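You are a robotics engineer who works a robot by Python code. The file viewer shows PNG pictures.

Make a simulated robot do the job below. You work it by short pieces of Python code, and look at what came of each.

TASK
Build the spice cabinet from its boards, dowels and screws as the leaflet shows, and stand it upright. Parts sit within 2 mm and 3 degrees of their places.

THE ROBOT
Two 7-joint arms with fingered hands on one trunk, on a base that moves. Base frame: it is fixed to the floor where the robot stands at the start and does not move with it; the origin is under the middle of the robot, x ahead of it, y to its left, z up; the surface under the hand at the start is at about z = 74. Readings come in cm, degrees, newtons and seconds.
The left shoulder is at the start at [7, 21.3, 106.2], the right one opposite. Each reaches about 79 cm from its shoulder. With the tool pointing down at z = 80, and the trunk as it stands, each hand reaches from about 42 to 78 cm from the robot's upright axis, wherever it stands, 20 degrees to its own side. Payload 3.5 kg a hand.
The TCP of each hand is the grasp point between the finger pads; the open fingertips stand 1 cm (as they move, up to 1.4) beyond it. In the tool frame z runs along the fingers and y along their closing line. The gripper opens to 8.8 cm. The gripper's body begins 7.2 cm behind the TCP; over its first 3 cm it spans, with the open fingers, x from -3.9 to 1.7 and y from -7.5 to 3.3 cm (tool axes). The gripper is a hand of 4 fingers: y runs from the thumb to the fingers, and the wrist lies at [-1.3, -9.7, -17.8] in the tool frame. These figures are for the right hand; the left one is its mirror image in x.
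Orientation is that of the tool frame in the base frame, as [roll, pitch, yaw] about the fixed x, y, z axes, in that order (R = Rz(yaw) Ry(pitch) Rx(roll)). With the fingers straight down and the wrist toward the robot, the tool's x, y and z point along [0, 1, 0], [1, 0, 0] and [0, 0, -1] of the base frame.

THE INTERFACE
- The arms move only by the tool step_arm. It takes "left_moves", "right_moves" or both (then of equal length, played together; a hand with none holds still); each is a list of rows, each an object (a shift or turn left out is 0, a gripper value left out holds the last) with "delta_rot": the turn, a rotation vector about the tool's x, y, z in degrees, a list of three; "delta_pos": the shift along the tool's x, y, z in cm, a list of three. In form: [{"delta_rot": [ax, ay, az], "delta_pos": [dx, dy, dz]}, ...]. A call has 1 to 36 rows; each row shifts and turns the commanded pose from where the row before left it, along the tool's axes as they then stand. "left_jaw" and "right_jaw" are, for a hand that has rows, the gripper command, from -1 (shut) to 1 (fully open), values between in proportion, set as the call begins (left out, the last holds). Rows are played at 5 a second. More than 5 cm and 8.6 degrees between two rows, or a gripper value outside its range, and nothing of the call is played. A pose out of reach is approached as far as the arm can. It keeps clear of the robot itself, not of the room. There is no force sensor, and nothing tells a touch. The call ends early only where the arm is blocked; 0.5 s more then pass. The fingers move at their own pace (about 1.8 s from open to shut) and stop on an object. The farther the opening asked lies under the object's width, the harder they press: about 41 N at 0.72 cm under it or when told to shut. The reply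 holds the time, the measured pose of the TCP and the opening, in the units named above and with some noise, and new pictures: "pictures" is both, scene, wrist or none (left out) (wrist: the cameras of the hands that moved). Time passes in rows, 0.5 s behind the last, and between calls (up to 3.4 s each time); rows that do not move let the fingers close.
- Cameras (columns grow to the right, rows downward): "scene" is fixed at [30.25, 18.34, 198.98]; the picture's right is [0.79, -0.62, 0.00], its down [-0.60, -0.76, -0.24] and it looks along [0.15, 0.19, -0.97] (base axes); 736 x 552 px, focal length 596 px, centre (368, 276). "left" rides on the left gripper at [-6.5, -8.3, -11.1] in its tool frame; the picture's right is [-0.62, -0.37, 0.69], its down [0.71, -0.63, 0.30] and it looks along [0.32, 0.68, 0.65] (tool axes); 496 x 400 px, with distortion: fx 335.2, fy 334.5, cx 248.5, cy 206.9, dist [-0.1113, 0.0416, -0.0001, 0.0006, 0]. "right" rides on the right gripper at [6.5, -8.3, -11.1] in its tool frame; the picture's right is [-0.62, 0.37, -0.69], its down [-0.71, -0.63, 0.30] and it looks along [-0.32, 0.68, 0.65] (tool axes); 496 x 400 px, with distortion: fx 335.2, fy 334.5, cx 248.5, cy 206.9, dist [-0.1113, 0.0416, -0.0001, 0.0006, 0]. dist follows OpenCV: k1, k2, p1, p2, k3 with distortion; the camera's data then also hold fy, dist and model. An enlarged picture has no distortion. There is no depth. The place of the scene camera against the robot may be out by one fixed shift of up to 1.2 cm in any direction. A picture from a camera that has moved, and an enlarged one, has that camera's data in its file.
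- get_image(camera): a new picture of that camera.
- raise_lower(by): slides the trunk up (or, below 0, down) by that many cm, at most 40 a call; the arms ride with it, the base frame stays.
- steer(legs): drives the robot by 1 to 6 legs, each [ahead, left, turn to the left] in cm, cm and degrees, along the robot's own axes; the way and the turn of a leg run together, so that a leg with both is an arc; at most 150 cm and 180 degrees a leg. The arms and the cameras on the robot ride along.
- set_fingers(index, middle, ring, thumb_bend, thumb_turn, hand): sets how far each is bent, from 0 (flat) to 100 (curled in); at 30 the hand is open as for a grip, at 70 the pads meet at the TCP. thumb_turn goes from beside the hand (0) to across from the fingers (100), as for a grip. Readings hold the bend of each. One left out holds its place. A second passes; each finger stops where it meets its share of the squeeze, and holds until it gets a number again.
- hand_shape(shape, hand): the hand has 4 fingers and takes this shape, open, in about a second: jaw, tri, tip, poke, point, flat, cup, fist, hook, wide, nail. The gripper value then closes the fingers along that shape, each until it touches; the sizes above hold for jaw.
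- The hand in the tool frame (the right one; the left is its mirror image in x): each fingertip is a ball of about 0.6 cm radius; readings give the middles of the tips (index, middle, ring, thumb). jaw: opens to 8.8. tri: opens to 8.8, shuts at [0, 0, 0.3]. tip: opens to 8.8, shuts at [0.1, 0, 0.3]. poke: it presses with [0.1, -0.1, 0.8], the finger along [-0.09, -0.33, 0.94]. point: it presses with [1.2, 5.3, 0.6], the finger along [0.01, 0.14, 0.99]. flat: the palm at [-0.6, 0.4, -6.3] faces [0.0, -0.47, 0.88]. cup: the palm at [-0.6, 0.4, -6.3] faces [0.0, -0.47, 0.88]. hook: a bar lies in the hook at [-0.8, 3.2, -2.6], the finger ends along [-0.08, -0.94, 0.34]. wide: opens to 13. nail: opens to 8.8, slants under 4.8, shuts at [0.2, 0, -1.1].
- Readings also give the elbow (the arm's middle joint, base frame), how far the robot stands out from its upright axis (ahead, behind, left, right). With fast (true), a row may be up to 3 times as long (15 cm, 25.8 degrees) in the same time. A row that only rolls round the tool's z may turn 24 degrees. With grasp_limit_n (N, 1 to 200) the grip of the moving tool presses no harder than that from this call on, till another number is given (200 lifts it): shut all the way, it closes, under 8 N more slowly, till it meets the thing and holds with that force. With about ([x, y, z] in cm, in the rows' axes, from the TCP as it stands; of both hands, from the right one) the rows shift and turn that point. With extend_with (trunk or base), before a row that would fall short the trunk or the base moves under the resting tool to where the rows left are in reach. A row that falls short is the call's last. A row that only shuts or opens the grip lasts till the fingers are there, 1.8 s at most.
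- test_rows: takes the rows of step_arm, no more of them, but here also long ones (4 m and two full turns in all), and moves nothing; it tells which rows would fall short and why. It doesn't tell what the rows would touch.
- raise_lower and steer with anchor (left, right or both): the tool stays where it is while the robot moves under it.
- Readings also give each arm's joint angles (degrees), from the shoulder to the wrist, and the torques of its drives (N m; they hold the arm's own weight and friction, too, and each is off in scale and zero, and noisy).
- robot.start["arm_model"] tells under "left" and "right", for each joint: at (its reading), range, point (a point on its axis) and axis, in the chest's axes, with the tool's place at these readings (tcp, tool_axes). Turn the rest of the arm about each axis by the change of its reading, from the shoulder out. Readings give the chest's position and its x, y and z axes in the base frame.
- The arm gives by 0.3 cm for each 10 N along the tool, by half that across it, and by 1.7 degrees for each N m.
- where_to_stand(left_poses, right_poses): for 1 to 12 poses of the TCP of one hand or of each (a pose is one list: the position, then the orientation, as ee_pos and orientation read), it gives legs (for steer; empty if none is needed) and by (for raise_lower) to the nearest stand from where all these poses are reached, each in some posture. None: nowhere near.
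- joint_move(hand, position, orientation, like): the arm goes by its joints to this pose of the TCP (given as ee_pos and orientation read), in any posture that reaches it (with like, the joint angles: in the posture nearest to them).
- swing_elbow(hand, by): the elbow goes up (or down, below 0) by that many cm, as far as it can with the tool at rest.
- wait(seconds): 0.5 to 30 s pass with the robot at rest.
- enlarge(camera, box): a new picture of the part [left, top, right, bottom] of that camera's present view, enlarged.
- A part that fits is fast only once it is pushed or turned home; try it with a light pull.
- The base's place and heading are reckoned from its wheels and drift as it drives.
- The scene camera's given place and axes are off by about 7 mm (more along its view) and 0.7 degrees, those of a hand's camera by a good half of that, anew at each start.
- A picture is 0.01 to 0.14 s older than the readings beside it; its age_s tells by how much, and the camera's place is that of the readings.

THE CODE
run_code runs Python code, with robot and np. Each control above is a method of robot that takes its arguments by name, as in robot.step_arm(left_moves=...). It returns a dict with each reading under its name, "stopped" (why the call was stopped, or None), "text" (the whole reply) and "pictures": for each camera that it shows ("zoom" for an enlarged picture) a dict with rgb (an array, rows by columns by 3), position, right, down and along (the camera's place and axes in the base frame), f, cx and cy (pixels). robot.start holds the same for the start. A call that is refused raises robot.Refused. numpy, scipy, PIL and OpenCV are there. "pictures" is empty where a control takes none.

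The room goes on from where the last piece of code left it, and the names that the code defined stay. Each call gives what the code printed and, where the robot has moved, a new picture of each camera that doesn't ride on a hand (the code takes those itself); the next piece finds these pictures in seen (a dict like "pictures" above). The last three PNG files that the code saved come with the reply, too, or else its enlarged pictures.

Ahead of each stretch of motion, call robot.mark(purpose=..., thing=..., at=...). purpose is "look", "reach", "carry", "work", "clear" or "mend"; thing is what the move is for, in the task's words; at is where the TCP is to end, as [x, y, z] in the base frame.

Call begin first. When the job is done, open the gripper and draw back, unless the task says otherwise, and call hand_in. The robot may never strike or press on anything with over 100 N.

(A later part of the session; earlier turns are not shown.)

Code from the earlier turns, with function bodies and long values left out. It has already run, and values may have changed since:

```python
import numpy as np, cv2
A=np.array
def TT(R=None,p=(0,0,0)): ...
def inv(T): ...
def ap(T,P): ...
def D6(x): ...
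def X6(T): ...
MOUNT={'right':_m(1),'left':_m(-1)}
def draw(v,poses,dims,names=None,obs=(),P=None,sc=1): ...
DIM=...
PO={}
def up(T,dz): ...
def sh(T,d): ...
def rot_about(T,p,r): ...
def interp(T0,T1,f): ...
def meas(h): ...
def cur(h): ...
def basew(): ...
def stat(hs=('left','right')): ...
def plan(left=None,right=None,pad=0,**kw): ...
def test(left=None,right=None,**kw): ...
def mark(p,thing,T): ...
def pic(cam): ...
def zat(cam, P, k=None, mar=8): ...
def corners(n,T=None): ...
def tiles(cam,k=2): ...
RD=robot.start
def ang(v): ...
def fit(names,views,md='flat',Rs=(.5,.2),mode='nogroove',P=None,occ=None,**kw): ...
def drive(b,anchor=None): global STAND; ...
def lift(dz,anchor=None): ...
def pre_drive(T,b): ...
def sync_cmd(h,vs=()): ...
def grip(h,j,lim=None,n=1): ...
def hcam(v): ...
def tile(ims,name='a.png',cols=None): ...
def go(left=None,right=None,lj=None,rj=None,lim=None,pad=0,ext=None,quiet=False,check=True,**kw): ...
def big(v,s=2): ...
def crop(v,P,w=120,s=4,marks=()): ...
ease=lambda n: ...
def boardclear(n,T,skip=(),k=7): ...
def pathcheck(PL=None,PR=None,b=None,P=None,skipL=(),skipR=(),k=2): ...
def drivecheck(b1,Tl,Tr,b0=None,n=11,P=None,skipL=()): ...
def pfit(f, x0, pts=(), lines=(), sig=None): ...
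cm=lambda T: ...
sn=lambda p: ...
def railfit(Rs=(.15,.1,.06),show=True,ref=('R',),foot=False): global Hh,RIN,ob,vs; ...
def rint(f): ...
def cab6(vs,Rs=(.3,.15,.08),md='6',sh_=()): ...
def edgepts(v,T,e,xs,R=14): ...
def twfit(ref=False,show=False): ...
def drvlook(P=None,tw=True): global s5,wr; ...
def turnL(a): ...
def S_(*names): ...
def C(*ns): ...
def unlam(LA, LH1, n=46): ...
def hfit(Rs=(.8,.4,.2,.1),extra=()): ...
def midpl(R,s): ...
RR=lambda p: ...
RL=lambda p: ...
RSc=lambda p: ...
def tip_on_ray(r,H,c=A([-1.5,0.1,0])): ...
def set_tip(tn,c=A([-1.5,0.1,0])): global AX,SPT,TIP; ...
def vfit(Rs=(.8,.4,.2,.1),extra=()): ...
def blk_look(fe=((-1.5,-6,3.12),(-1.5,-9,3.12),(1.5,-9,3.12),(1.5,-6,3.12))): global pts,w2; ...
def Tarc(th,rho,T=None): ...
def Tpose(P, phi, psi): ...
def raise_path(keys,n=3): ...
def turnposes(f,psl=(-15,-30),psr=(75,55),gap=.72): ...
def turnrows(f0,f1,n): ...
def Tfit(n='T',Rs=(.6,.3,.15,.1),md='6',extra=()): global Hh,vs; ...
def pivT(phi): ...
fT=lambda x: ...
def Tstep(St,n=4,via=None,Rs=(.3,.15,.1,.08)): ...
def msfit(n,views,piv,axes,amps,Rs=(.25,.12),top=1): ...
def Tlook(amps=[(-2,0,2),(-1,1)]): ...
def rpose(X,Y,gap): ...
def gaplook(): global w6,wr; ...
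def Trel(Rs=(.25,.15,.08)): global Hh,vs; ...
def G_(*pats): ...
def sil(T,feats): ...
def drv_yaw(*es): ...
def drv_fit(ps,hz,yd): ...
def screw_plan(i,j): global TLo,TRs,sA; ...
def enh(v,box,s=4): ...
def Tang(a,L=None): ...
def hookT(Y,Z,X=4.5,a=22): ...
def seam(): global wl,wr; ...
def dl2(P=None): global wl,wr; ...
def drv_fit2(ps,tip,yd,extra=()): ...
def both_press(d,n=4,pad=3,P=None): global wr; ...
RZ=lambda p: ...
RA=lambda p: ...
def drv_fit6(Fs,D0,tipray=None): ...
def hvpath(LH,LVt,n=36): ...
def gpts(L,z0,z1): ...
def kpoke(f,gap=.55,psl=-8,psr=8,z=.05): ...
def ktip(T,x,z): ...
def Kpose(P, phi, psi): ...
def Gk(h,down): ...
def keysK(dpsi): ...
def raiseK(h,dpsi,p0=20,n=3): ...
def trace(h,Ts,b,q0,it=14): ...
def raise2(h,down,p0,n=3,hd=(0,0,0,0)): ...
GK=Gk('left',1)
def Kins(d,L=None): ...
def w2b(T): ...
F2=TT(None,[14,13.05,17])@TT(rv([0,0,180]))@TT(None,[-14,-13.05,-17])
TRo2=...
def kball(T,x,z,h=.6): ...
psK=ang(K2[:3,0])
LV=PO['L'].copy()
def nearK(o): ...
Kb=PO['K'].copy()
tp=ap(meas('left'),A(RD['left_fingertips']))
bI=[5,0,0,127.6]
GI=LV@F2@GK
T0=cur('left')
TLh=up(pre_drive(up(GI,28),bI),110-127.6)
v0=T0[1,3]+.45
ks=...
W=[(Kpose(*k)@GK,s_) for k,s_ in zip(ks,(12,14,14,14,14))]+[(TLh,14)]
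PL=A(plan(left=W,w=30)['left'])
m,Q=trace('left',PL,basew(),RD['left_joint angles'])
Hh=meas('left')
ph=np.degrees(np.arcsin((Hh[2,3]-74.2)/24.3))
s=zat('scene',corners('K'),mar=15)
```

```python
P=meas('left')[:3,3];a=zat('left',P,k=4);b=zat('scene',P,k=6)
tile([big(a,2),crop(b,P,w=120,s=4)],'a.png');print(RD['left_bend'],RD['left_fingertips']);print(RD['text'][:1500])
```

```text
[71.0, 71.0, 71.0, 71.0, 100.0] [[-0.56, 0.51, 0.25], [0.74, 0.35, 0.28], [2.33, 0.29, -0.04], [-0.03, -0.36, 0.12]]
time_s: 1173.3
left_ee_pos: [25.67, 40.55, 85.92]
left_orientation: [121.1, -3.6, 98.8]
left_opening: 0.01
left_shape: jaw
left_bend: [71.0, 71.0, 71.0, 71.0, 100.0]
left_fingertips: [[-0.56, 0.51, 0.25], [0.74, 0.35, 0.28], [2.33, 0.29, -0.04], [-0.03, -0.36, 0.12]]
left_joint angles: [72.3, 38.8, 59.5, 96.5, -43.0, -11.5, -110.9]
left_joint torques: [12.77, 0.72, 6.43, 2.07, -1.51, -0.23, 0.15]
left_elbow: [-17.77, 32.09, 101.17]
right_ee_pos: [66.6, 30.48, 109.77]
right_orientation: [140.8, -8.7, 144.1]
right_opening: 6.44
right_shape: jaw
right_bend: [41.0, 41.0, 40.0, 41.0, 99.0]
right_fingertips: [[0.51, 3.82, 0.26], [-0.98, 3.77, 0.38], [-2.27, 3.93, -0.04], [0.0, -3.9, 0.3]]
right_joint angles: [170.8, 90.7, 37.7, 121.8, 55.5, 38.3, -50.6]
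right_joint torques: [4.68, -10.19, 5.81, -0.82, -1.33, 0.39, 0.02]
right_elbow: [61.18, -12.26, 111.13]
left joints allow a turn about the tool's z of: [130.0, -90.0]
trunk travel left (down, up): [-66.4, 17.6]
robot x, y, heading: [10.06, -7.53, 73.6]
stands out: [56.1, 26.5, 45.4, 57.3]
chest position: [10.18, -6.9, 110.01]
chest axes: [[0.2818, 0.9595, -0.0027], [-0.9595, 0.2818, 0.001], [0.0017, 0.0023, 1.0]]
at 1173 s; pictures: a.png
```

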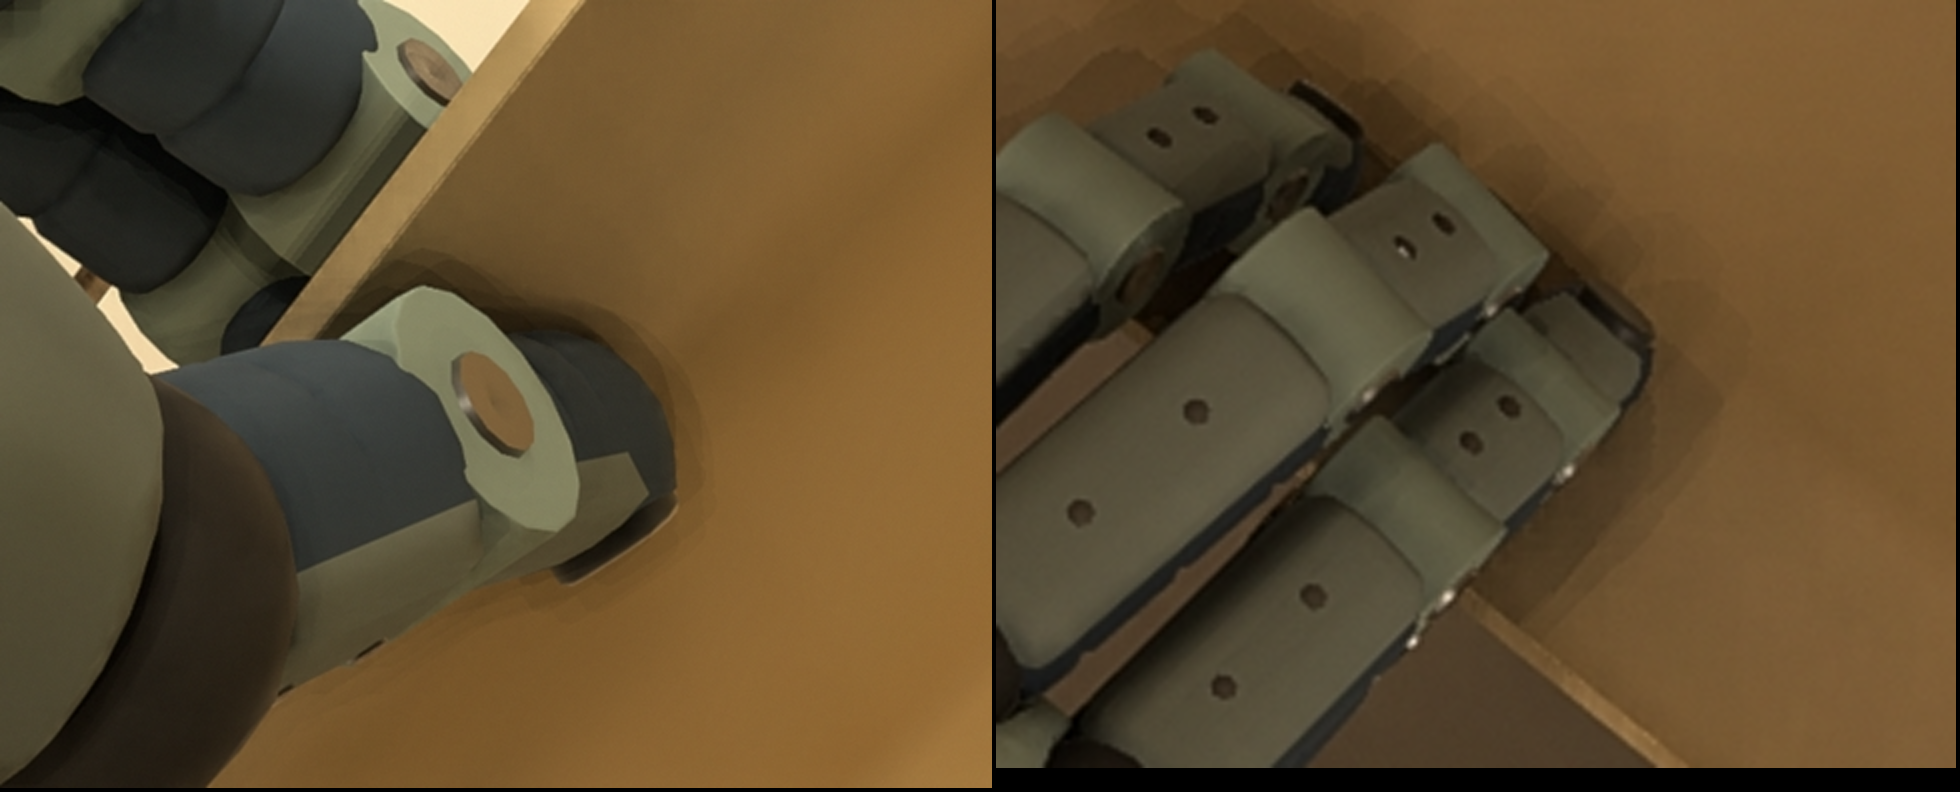

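```python
W=[(Kpose(*k)@GK,11) for k in ks[2:]]+[(TLh,11)]
go(left=W,w=28);print(RD['left_fingertips'],RD['left_bend'])
PO['K']=meas('left')@inv(GK)@TT(None,[0,0,.1]);s=zat('scene',corners('K'),mar=25)
tile([draw(s,PO,DIM,['K'],sc=1.3),big(draw(pic('left'),PO,DIM))],'a.png')
```

```text
left t 1178 p [ 27.42  36.57 109.92] dp [ 0.18 -0.2   0.04] dr [0.09 0.3  0.09] open 0.01 q [138, 21, 54, 81, 26, -64, -92] elb [ -6.  29. 130.]
[[-0.57, 0.61, 0.27], [0.97, 0.51, 0.23], [2.3, 0.16, -0.04], [-0.06, -0.32, 0.09]] [70.0, 71.0, 71.0, 73.0, 100.0]
at 1178 s; pictures: scene, a.png
```

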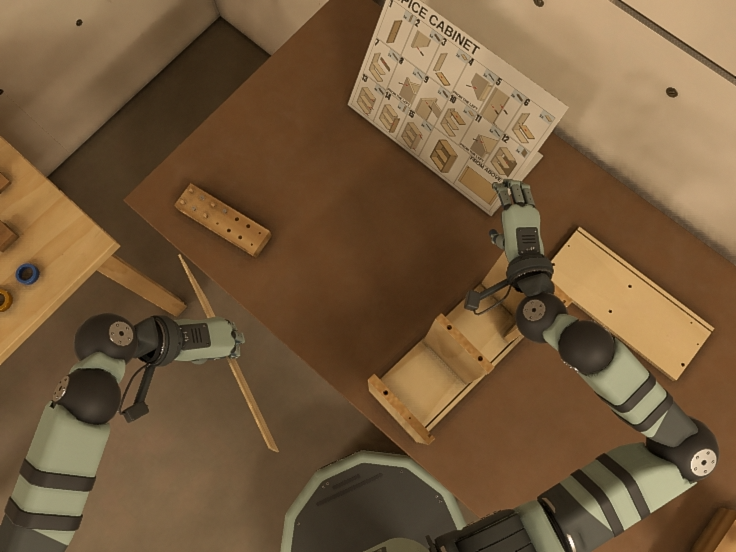

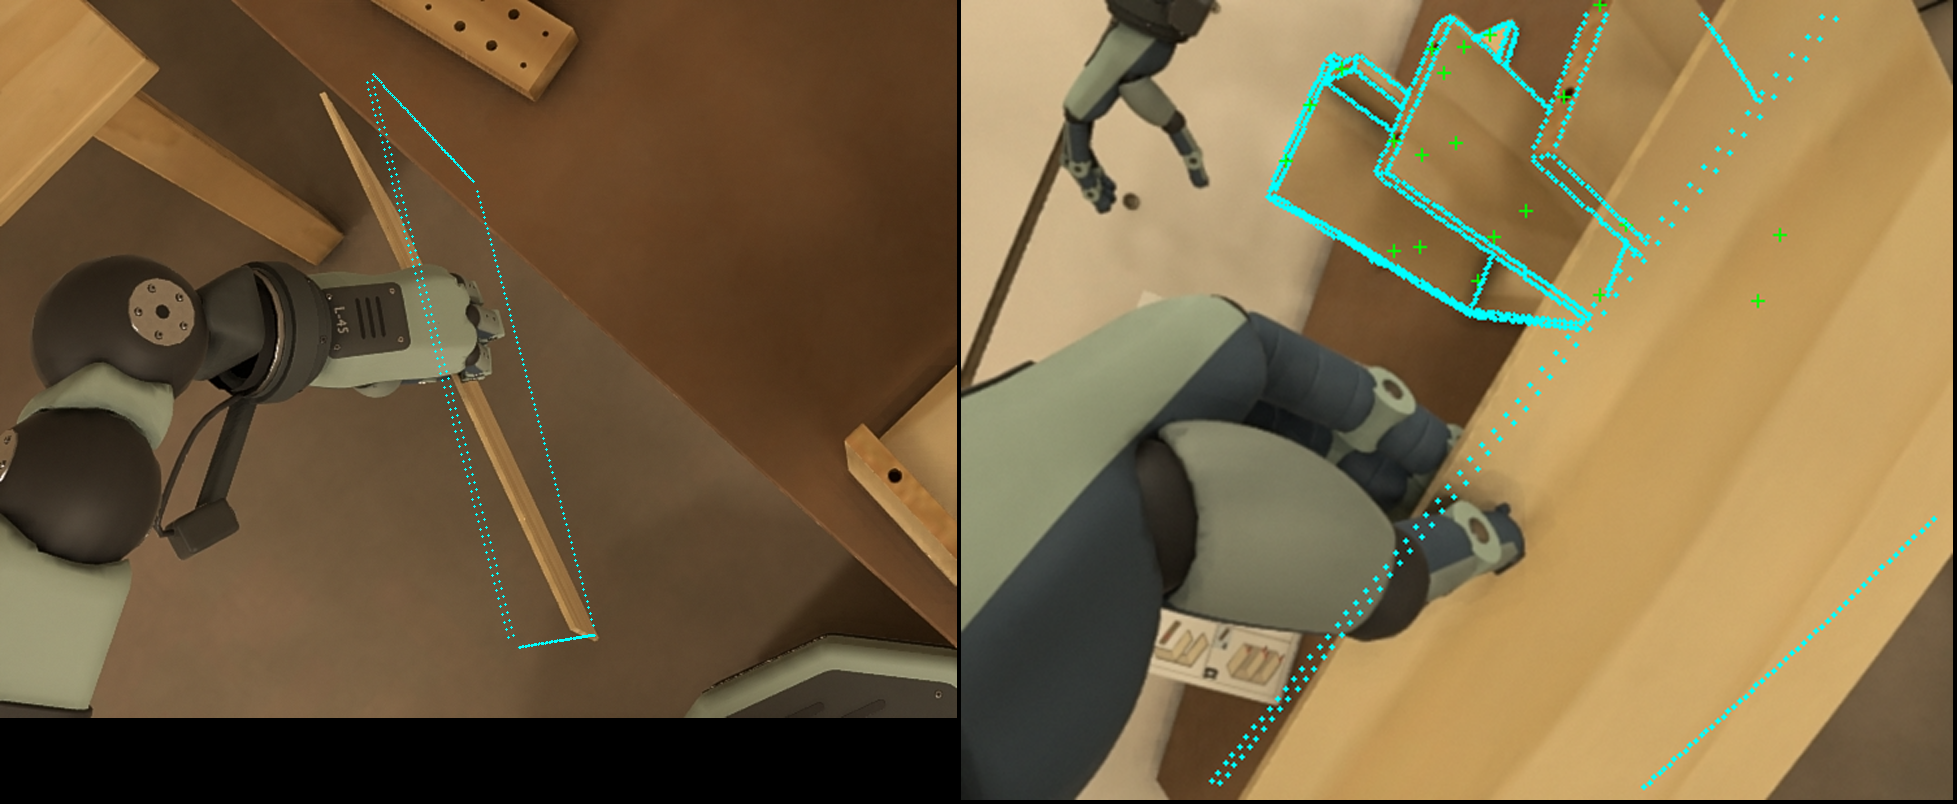

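```python
S_('fit','pfit','msfit','solve','samples','woodish')
vL=tiles('left');tile([big(pic('left')),big(s,1.3)],'a.png')
```

```text
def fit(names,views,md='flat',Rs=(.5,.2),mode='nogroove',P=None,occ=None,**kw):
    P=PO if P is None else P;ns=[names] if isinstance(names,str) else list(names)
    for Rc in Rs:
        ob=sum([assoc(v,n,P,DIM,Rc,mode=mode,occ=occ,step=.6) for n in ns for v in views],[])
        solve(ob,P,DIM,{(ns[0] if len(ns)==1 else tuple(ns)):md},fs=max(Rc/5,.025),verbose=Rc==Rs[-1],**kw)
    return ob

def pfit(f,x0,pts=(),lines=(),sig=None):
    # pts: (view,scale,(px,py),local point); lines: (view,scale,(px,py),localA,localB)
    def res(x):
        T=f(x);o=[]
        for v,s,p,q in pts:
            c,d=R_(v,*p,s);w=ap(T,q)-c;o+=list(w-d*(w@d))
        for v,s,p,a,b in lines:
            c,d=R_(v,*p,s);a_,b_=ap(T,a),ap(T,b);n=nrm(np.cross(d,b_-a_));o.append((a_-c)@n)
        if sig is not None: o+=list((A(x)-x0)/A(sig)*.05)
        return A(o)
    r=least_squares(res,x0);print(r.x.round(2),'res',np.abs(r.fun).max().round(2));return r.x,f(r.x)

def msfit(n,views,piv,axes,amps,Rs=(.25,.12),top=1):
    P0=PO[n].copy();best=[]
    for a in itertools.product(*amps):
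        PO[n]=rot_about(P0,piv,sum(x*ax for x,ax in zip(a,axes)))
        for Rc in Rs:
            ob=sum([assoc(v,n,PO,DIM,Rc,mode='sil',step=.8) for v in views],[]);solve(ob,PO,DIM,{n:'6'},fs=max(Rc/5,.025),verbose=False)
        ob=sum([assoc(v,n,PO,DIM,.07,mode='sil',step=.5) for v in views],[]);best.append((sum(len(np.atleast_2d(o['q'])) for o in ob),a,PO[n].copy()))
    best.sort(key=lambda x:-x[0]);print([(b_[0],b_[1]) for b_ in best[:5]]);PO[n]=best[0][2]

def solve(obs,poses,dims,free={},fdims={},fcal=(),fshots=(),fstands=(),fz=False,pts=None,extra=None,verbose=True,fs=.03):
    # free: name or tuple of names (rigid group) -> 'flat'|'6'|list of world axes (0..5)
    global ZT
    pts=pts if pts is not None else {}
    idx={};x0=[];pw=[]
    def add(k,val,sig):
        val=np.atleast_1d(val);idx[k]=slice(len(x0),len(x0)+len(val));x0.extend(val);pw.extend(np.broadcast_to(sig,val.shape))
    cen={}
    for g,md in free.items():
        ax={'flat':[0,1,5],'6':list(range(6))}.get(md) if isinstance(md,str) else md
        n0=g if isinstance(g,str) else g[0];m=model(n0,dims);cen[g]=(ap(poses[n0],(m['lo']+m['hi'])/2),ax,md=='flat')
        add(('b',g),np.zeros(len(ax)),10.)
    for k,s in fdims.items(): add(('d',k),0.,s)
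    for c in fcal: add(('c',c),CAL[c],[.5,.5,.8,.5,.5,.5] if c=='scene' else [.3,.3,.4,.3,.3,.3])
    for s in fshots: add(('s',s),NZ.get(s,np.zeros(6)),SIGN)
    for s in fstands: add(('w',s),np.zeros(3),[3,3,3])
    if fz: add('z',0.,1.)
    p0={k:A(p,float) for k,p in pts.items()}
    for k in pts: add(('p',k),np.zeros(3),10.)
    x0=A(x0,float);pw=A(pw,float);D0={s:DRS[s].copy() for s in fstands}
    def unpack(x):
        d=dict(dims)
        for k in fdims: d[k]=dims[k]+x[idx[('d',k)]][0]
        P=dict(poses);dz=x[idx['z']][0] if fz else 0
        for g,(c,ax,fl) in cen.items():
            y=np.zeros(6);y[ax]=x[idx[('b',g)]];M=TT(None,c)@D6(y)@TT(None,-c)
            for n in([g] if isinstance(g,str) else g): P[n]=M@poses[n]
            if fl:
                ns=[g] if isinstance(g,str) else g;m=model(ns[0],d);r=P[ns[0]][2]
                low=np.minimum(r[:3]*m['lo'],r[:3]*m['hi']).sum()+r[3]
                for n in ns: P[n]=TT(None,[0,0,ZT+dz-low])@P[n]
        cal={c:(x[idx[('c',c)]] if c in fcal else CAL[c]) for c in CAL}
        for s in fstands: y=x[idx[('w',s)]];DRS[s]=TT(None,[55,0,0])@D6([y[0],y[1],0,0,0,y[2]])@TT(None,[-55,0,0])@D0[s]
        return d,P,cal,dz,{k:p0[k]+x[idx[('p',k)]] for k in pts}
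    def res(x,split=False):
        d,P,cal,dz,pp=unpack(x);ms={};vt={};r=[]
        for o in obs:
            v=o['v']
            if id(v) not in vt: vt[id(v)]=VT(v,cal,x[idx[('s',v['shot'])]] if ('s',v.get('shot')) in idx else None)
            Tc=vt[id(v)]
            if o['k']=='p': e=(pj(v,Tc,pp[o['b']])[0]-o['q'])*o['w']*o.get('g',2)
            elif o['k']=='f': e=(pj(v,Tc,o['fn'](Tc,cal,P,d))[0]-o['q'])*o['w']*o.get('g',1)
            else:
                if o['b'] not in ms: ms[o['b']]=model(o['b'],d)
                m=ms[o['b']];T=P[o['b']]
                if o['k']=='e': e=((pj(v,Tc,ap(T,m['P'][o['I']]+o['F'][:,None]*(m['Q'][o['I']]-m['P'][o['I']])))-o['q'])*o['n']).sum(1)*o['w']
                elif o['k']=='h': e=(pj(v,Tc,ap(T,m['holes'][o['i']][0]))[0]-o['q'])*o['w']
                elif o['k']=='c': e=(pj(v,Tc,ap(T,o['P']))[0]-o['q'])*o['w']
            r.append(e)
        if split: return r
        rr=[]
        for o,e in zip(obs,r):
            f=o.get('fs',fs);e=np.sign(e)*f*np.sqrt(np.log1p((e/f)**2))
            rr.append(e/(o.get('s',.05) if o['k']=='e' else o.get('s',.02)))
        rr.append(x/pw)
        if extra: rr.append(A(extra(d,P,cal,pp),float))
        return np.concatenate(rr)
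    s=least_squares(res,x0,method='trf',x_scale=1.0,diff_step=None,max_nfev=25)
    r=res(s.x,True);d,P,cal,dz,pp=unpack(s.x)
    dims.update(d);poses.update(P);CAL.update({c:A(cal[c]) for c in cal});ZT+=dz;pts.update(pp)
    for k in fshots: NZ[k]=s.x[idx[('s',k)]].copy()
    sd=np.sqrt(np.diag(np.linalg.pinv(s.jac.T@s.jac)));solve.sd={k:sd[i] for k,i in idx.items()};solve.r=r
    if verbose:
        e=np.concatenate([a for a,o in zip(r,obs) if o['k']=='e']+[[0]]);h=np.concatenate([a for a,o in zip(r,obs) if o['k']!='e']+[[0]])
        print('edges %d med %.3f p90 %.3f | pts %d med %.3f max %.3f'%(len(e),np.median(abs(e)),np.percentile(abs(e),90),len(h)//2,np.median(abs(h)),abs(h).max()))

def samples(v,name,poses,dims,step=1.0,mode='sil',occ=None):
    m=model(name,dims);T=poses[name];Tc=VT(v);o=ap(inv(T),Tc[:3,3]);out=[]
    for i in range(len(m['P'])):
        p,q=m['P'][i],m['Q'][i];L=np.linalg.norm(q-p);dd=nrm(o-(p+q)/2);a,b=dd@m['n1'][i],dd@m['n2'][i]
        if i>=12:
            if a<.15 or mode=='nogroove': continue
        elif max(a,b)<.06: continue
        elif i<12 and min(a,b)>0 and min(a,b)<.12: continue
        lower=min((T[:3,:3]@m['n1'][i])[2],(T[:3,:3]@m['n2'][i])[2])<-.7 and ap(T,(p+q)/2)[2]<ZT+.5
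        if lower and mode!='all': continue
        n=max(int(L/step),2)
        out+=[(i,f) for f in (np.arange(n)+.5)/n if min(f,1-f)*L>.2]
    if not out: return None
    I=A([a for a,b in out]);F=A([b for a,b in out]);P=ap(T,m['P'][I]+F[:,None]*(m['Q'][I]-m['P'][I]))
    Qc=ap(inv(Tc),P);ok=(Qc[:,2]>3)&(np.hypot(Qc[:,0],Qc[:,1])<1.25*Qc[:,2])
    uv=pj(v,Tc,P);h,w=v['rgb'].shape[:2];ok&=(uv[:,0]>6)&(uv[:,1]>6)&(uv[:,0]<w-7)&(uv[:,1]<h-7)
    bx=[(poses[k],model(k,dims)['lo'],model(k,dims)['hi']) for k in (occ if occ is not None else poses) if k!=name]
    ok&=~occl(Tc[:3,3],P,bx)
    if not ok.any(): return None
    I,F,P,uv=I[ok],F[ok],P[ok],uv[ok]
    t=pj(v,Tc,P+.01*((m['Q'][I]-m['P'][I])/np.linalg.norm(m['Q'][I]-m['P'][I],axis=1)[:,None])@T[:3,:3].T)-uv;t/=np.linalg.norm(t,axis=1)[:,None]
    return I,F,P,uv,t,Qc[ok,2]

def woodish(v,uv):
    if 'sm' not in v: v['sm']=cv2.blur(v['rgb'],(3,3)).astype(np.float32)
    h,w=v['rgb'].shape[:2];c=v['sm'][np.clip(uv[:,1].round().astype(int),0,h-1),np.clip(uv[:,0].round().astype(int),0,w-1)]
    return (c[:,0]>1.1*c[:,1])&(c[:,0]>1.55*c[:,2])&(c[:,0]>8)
at 1178 s; pictures: a.png
```

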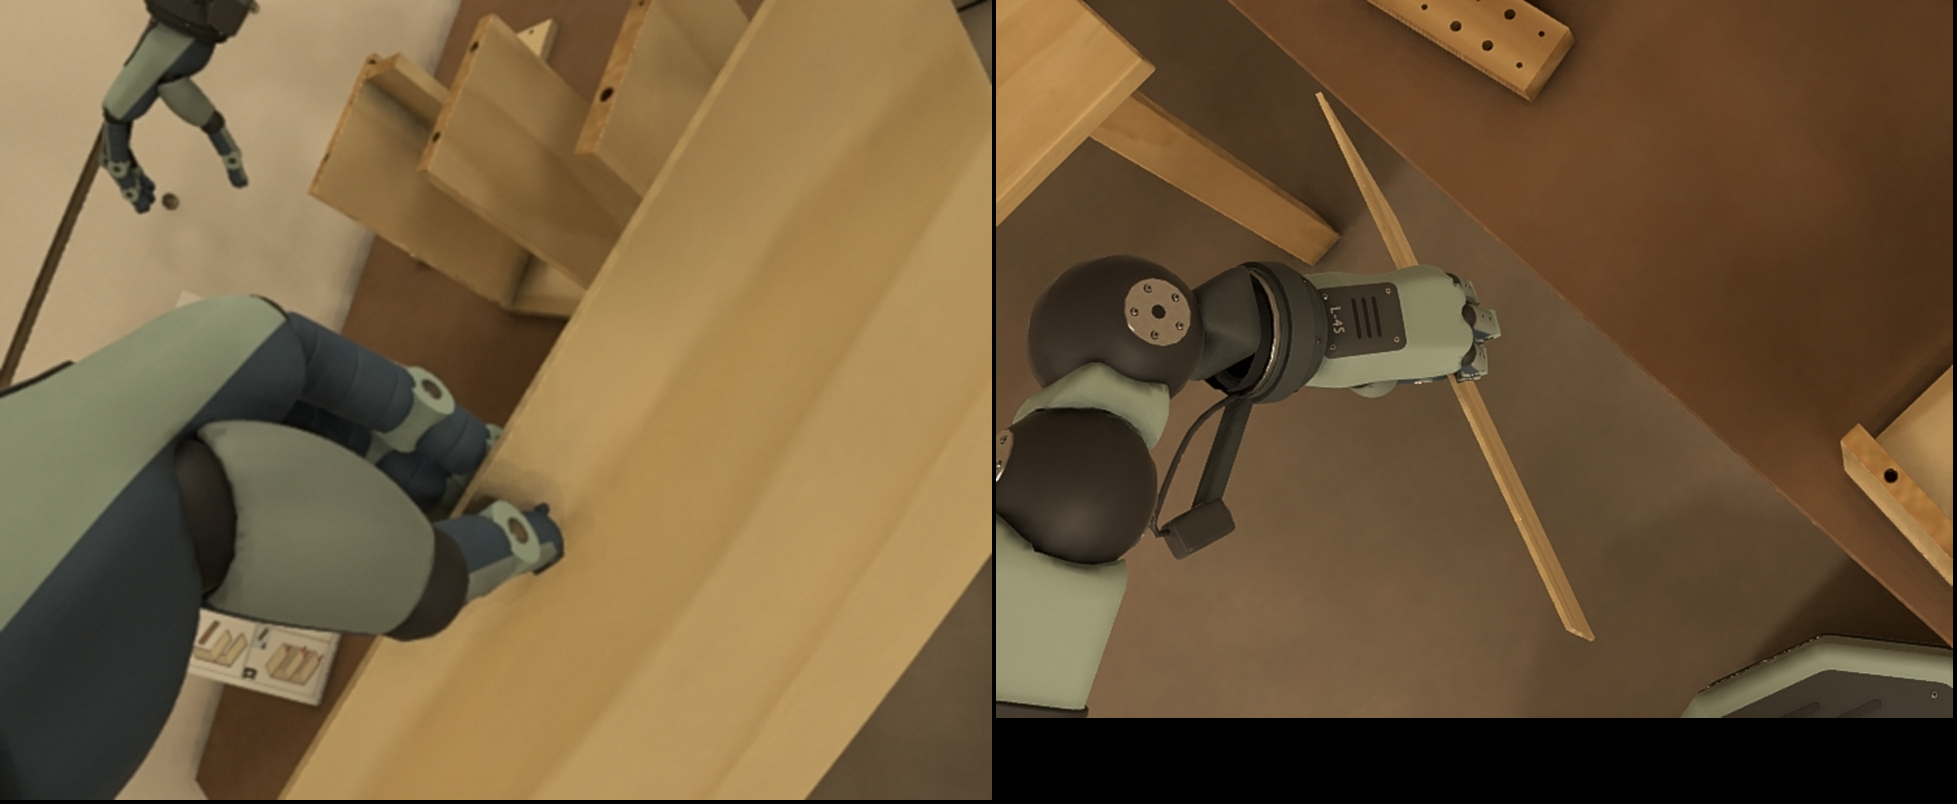

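```python
K0h=PO['K'].copy();pv=ap(K0h,[2.9,13.05,16.6]);w1=pic('left')
f=lambda x:TT(None,pv)@D6(x)@TT(None,-pv)@K0h
x,Tk=pfit(f,A([0,0,0,0,0,10.]),pts=[(s,1.3,(1319-996,94),[1,13.05,33]),(s,1.3,(1569-996,629),[1,13.05,1]),(s,1.3,(1593-996,638),[27,12.9,1]),(s,1.3,(1397-996,215),[27,12.9,33])],
 lines=[(w1,2,(782,0),[1,13.2,1],[1,13.2,33]),(w1,2,(288,798),[1,13.2,1],[1,13.2,33]),(w1,2,(990,557),[27,13.2,1],[27,13.2,33]),(w1,2,(808,798),[27,13.2,1],[27,13.2,33]),(w1,2,(970,45),[1,13.2,1],[27,13.2,1])])
PO['K']=Tk;ob=fit(['K'],vL+[s],md='6',Rs=(.25,.12),mode='sil')
Hh=hcam(vL[0]);GKn=inv(PO['K'])@Hh;print(X6(inv(GK)@GKn).round(2),ap(GKn,A(RD['left_fingertips'])).round(2),GKn[:3,3].round(2));print(PO['K'][:3,0].round(3),PO['K'][:3,2].round(3))
tile([big(draw(w1,PO,DIM,['K'])),draw(s,PO,DIM,['K'],sc=1.3)],'a.png')
```

```text
[-0.06 -0.31 -0.06  3.58  5.67 10.04] res 0.09
edges 164 med 0.007 p90 0.032 | pts 0 med 0.000 max 0.000
[ 0.13 -0.33  0.1  -6.84  0.33 10.4 ] [[ 2.81 12.89 15.99]
 [ 2.76 12.61 17.51]
 [ 2.51 12.65 18.89]
 [ 2.73 13.68 16.72]] [ 2.6  13.37 16.7 ]
[-0.108  0.054 -0.993] [0.362 0.932 0.011]
at 1178 s; pictures: a.png
```

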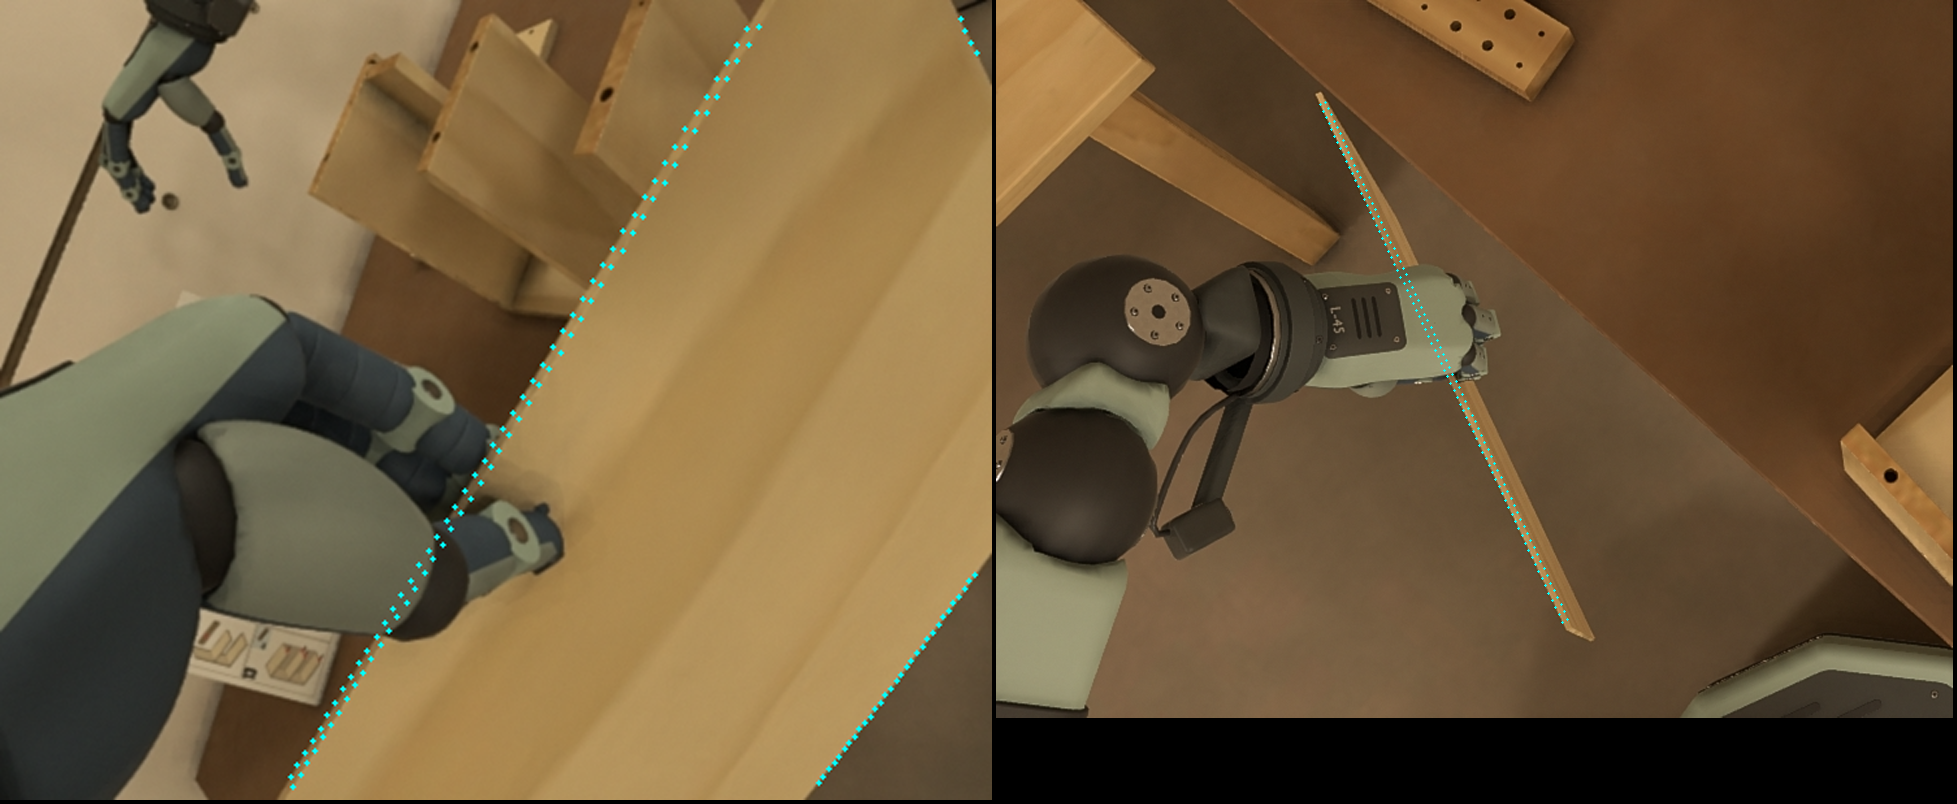

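```python
Tl=up(cur('left'),17.5);Tr=up(cur('right'),17.5);b0=basew();b0[3]+=17.5
Pk={k:v for k,v in PO.items() if k!='K'}
print(drivecheck(bI,Tl,Tr,b0=b0,P=Pk));print(corners('K')[:,2].min()+17.5)
lift(17.5)
drive(bI[:3])
stat();print(RD['left_fingertips'],RD['left_bend'])
PO['K']=meas('left')@inv(GKn);s=zat('scene',np.r_[corners('K'),corners('L')],mar=15);w1=pic('left')
tile([draw(s,PO,DIM,['K'],sc=1.3),big(draw(w1,PO,DIM))],'a.png')
```

```text
[[31 29 28 27 27 27 26 26 26 26 26]
 [23 23 23 23 25 26 28 30 30 28 26]
 [ 9  9  8  7  6  6  6  5  5  5  5]]
23.001660557335256
103.02226302328359
chest z 127.49
base [  5.2   0.4  -0.  127.6]
left t 1184 p [ 53.51   3.79 127.33] dp [-0.57 -0.31  0.25] dr [ 0.21  0.06 -0.01] open 0.01 q [137, 21, 56, 81, 28, -64, -94] elb [ 32.  30. 148.]
right t 1184 p [ 57.13 -43.31 127.18] dp [-0.6  -0.25  0.11] dr [-0.03 -0.02  0.08] open 6.44 q [171, 91, 38, 122, 56, 38, -50] elb [ 14. -50. 128.]
[[-0.47, 0.61, 0.3], [0.84, 0.42, 0.15], [2.4, 0.2, 0.12], [0.0, -0.4, 0.18]] [70.0, 71.0, 71.0, 73.0, 100.0]
at 1184 s; pictures: scene, a.png
```

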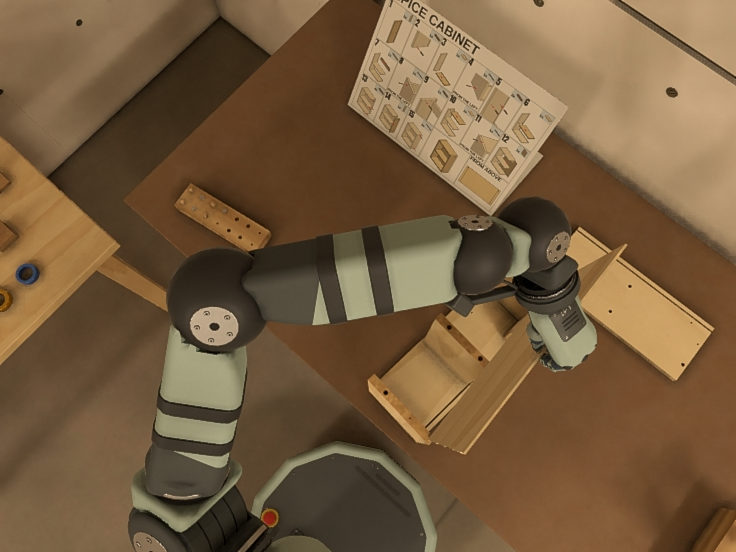

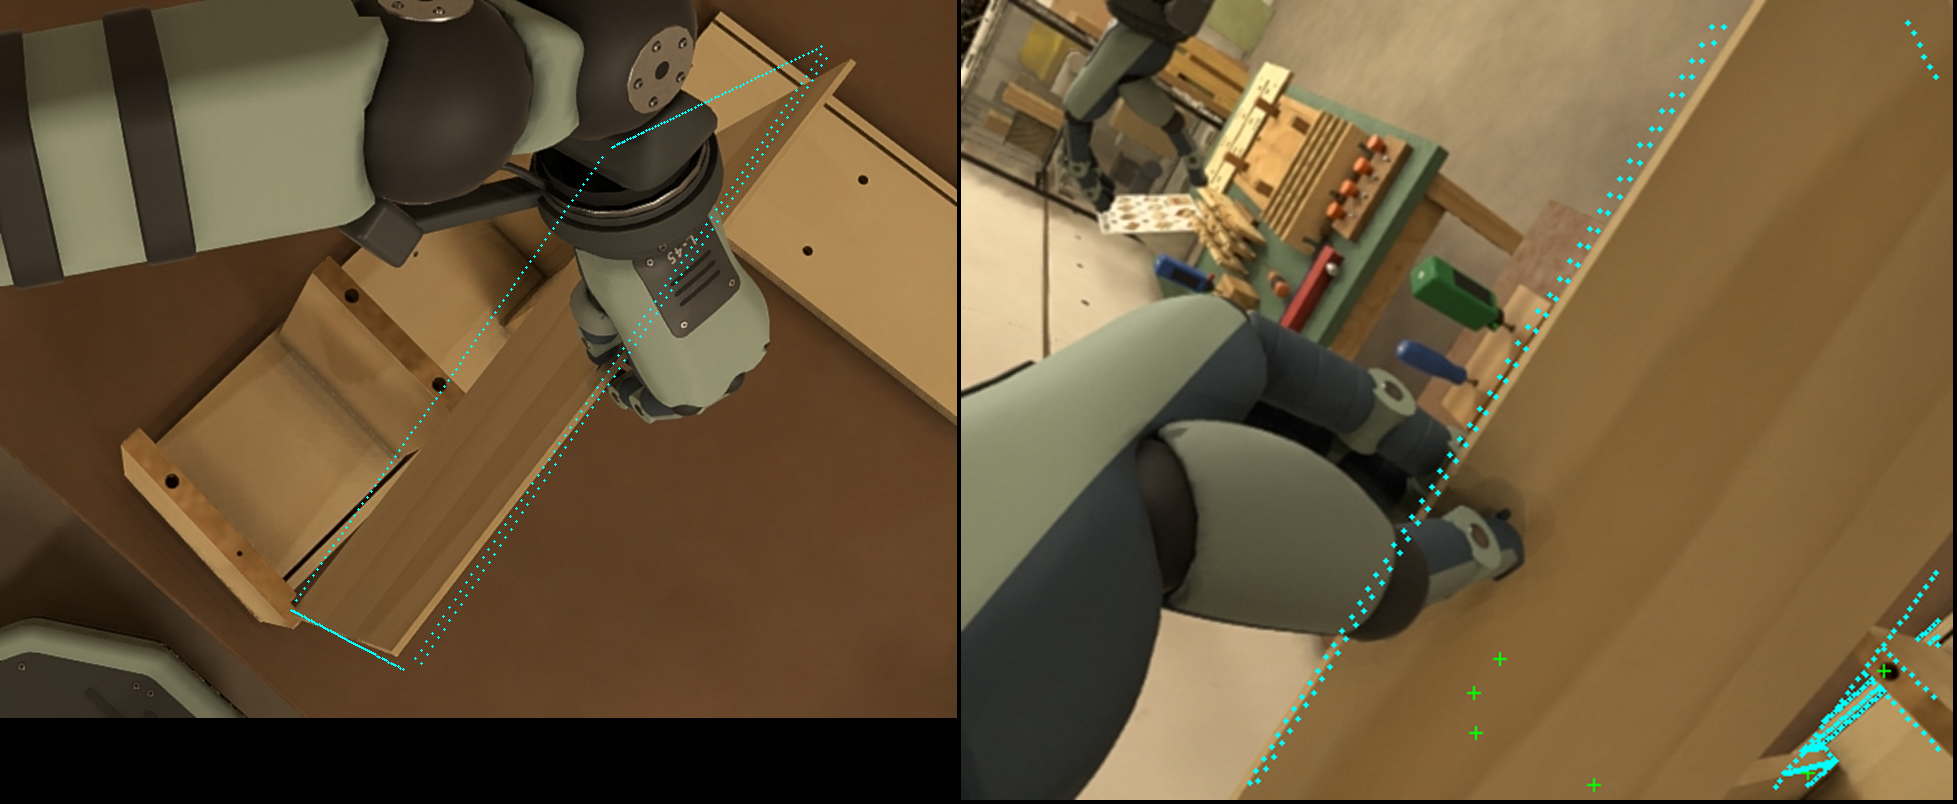

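```python
vL=tiles('left');vR=tiles('right');sync_cmd('left',vL);sync_cmd('right',vR)
K0h=PO['K'].copy();pv=ap(K0h,[2.8,13.05,16.7])
x,Tk=pfit(f,A([0,0,0,0,0,0.]),pts=[(s,1.3,(853,62),[1,13.05,33]),(s,1.3,(397,655),[1,13.05,1]),(s,1.3,(295,614),[27,13.2,1])],
 lines=[(w1,2,(1765-961,0),[1,13.2,1],[1,13.2,33]),(w1,2,(1245-961,798),[1,13.2,1],[1,13.2,33]),(w1,2,(1950-961,545),[27,13.2,1],[27,13.2,33]),(w1,2,(1760-961,757),[27,13.2,1],[27,13.2,33]),(s,1.3,(470,383),[27,13.2,1],[27,13.2,33])])
PO['K']=Tk;print(ap(inv(LV),corners('K')).round(2)[[0,1,4,5]])
print(TRo2.round(2))
PR=A(plan(right=[sh(interp(cur('right'),TRo2,.6),[0,-6,0]),TRo2])['right']);pathcheck(None,PR);test(right=PR)
print(ap(inv(LV),(TRo2@MOUNT['right'])[:3,3]).round(1))
```

```text
[ 0.29 -0.29 -0.48 -1.8   0.97 -3.31] res 0.37
[[54.51 15.77  1.06]
 [54.32 11.85 32.82]
 [28.62 13.42  0.62]
 [28.43  9.5  32.38]]
[[-9.0000e-02  7.8000e-01  6.2000e-01  6.5240e+01]
 [ 9.8000e-01 -3.0000e-02  1.8000e-01 -5.8700e+00]
 [ 1.5000e-01  6.2000e-01 -7.7000e-01  1.0619e+02]
 [ 0.0000e+00  0.0000e+00  0.0000e+00  1.0000e+00]]
margin L [37, 37, 37, 37, 37, 37, 37, 37]
margin R [21, 18, 16, 18, 21, 27, 33, 35]
world L [2, 2, 2, 2, 2, 2, 2, 2]
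world R [26, 24, 24, 20, 14, 8, 4, 3]
pair [27, 24, 19, 16, 13, 12, 11, 10]
14 rows: every row is in reach
right fingertips at the last pose, as now bent (base frame): [[67.6, 5.4, 108.5], [68.1, 4.0, 108.2], [68.2, 2.7, 108.4], [61.8, 4.2, 103.6]]
[36.6 18.2 14.6]
at 1184 s; pictures: scene, 3563_zoom.png, 3564_zoom.png, 3565_zoom.png
```

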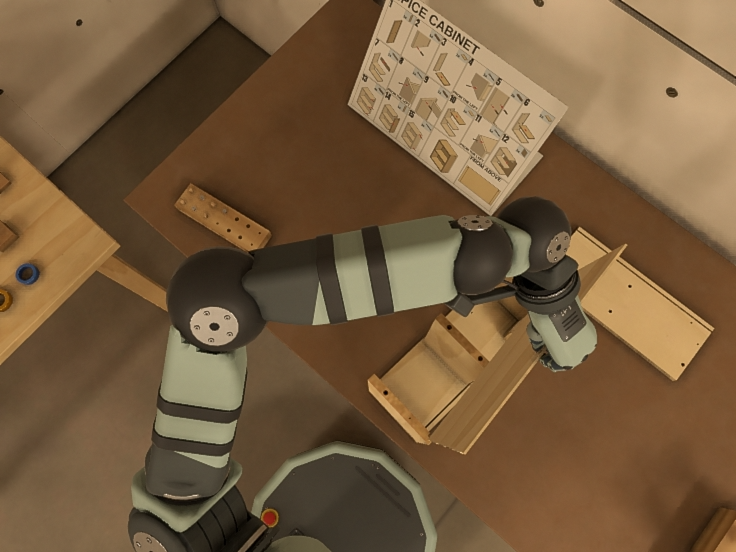

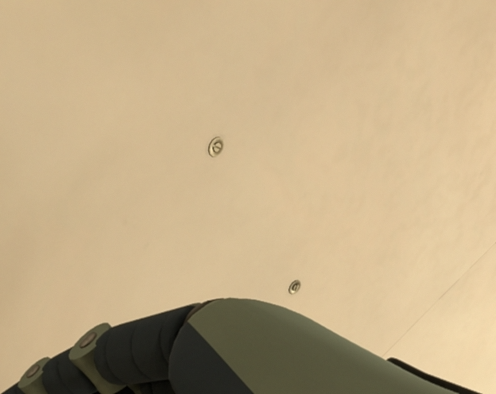

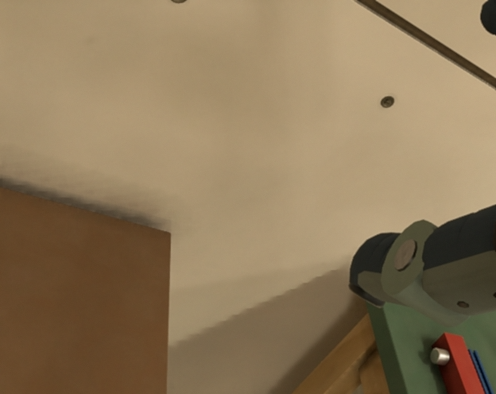

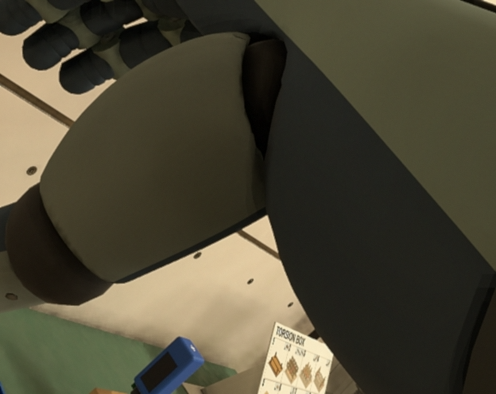

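```python
Hh=hcam(vL[0]);pv=ap(PO['K'],[2.8,13.05,16.7]);tgt=ap(LV,[52.8,13.05,16.8])
M=TT(None,tgt-pv)@rot_about(np.eye(4),pv,[0,0,-6.5]);print((tgt-pv).round(2));Tl=M@cur('left')
PL=A([interp(cur('left'),Tl,f_) for f_ in ease(len(PR))]);GKn=inv(PO['K'])@Hh
mark('look','top board groove (for the back panel)',TRo2)
go(left=PL,right=PR,lim=18);print(RD['left_fingertips'],RD['left_bend'])
PO['K']=meas('left')@inv(GKn);s=zat('scene',np.r_[corners('K'),corners('L')],mar=15);w1=pic('left');w2=pic('right')
tile([draw(s,PO,DIM,['K'],sc=1.3),big(draw(w1,PO,DIM))],'a.png');tile([big(draw(w2,PO,DIM)),big(w2)],'b.png')
```

```text
[0.26 0.46 0.17]
left t 1188 p [ 53.57   4.35 127.56] dp [-0.13  0.03  0.01] dr [-0.13 -0.22  0.39] open 0.03 q [137, 19, 53, 77, 26, -70, -98] elb [ 33.  29. 148.]
right t 1188 p [ 65.18  -5.61 106.33] dp [-0.06  0.26  0.14] dr [-0.01 -0.01 -0.42] open 6.44 q [102, 27, 49, 110, -2, 68, -48] elb [ 39. -32. 132.]
[[-0.52, 0.6, 0.2], [0.93, 0.52, 0.23], [2.3, 0.29, -0.02], [0.14, -0.5, 0.23]] [71.0, 71.0, 71.0, 70.0, 100.0]
at 1188 s; pictures: scene, a.png, b.png
```

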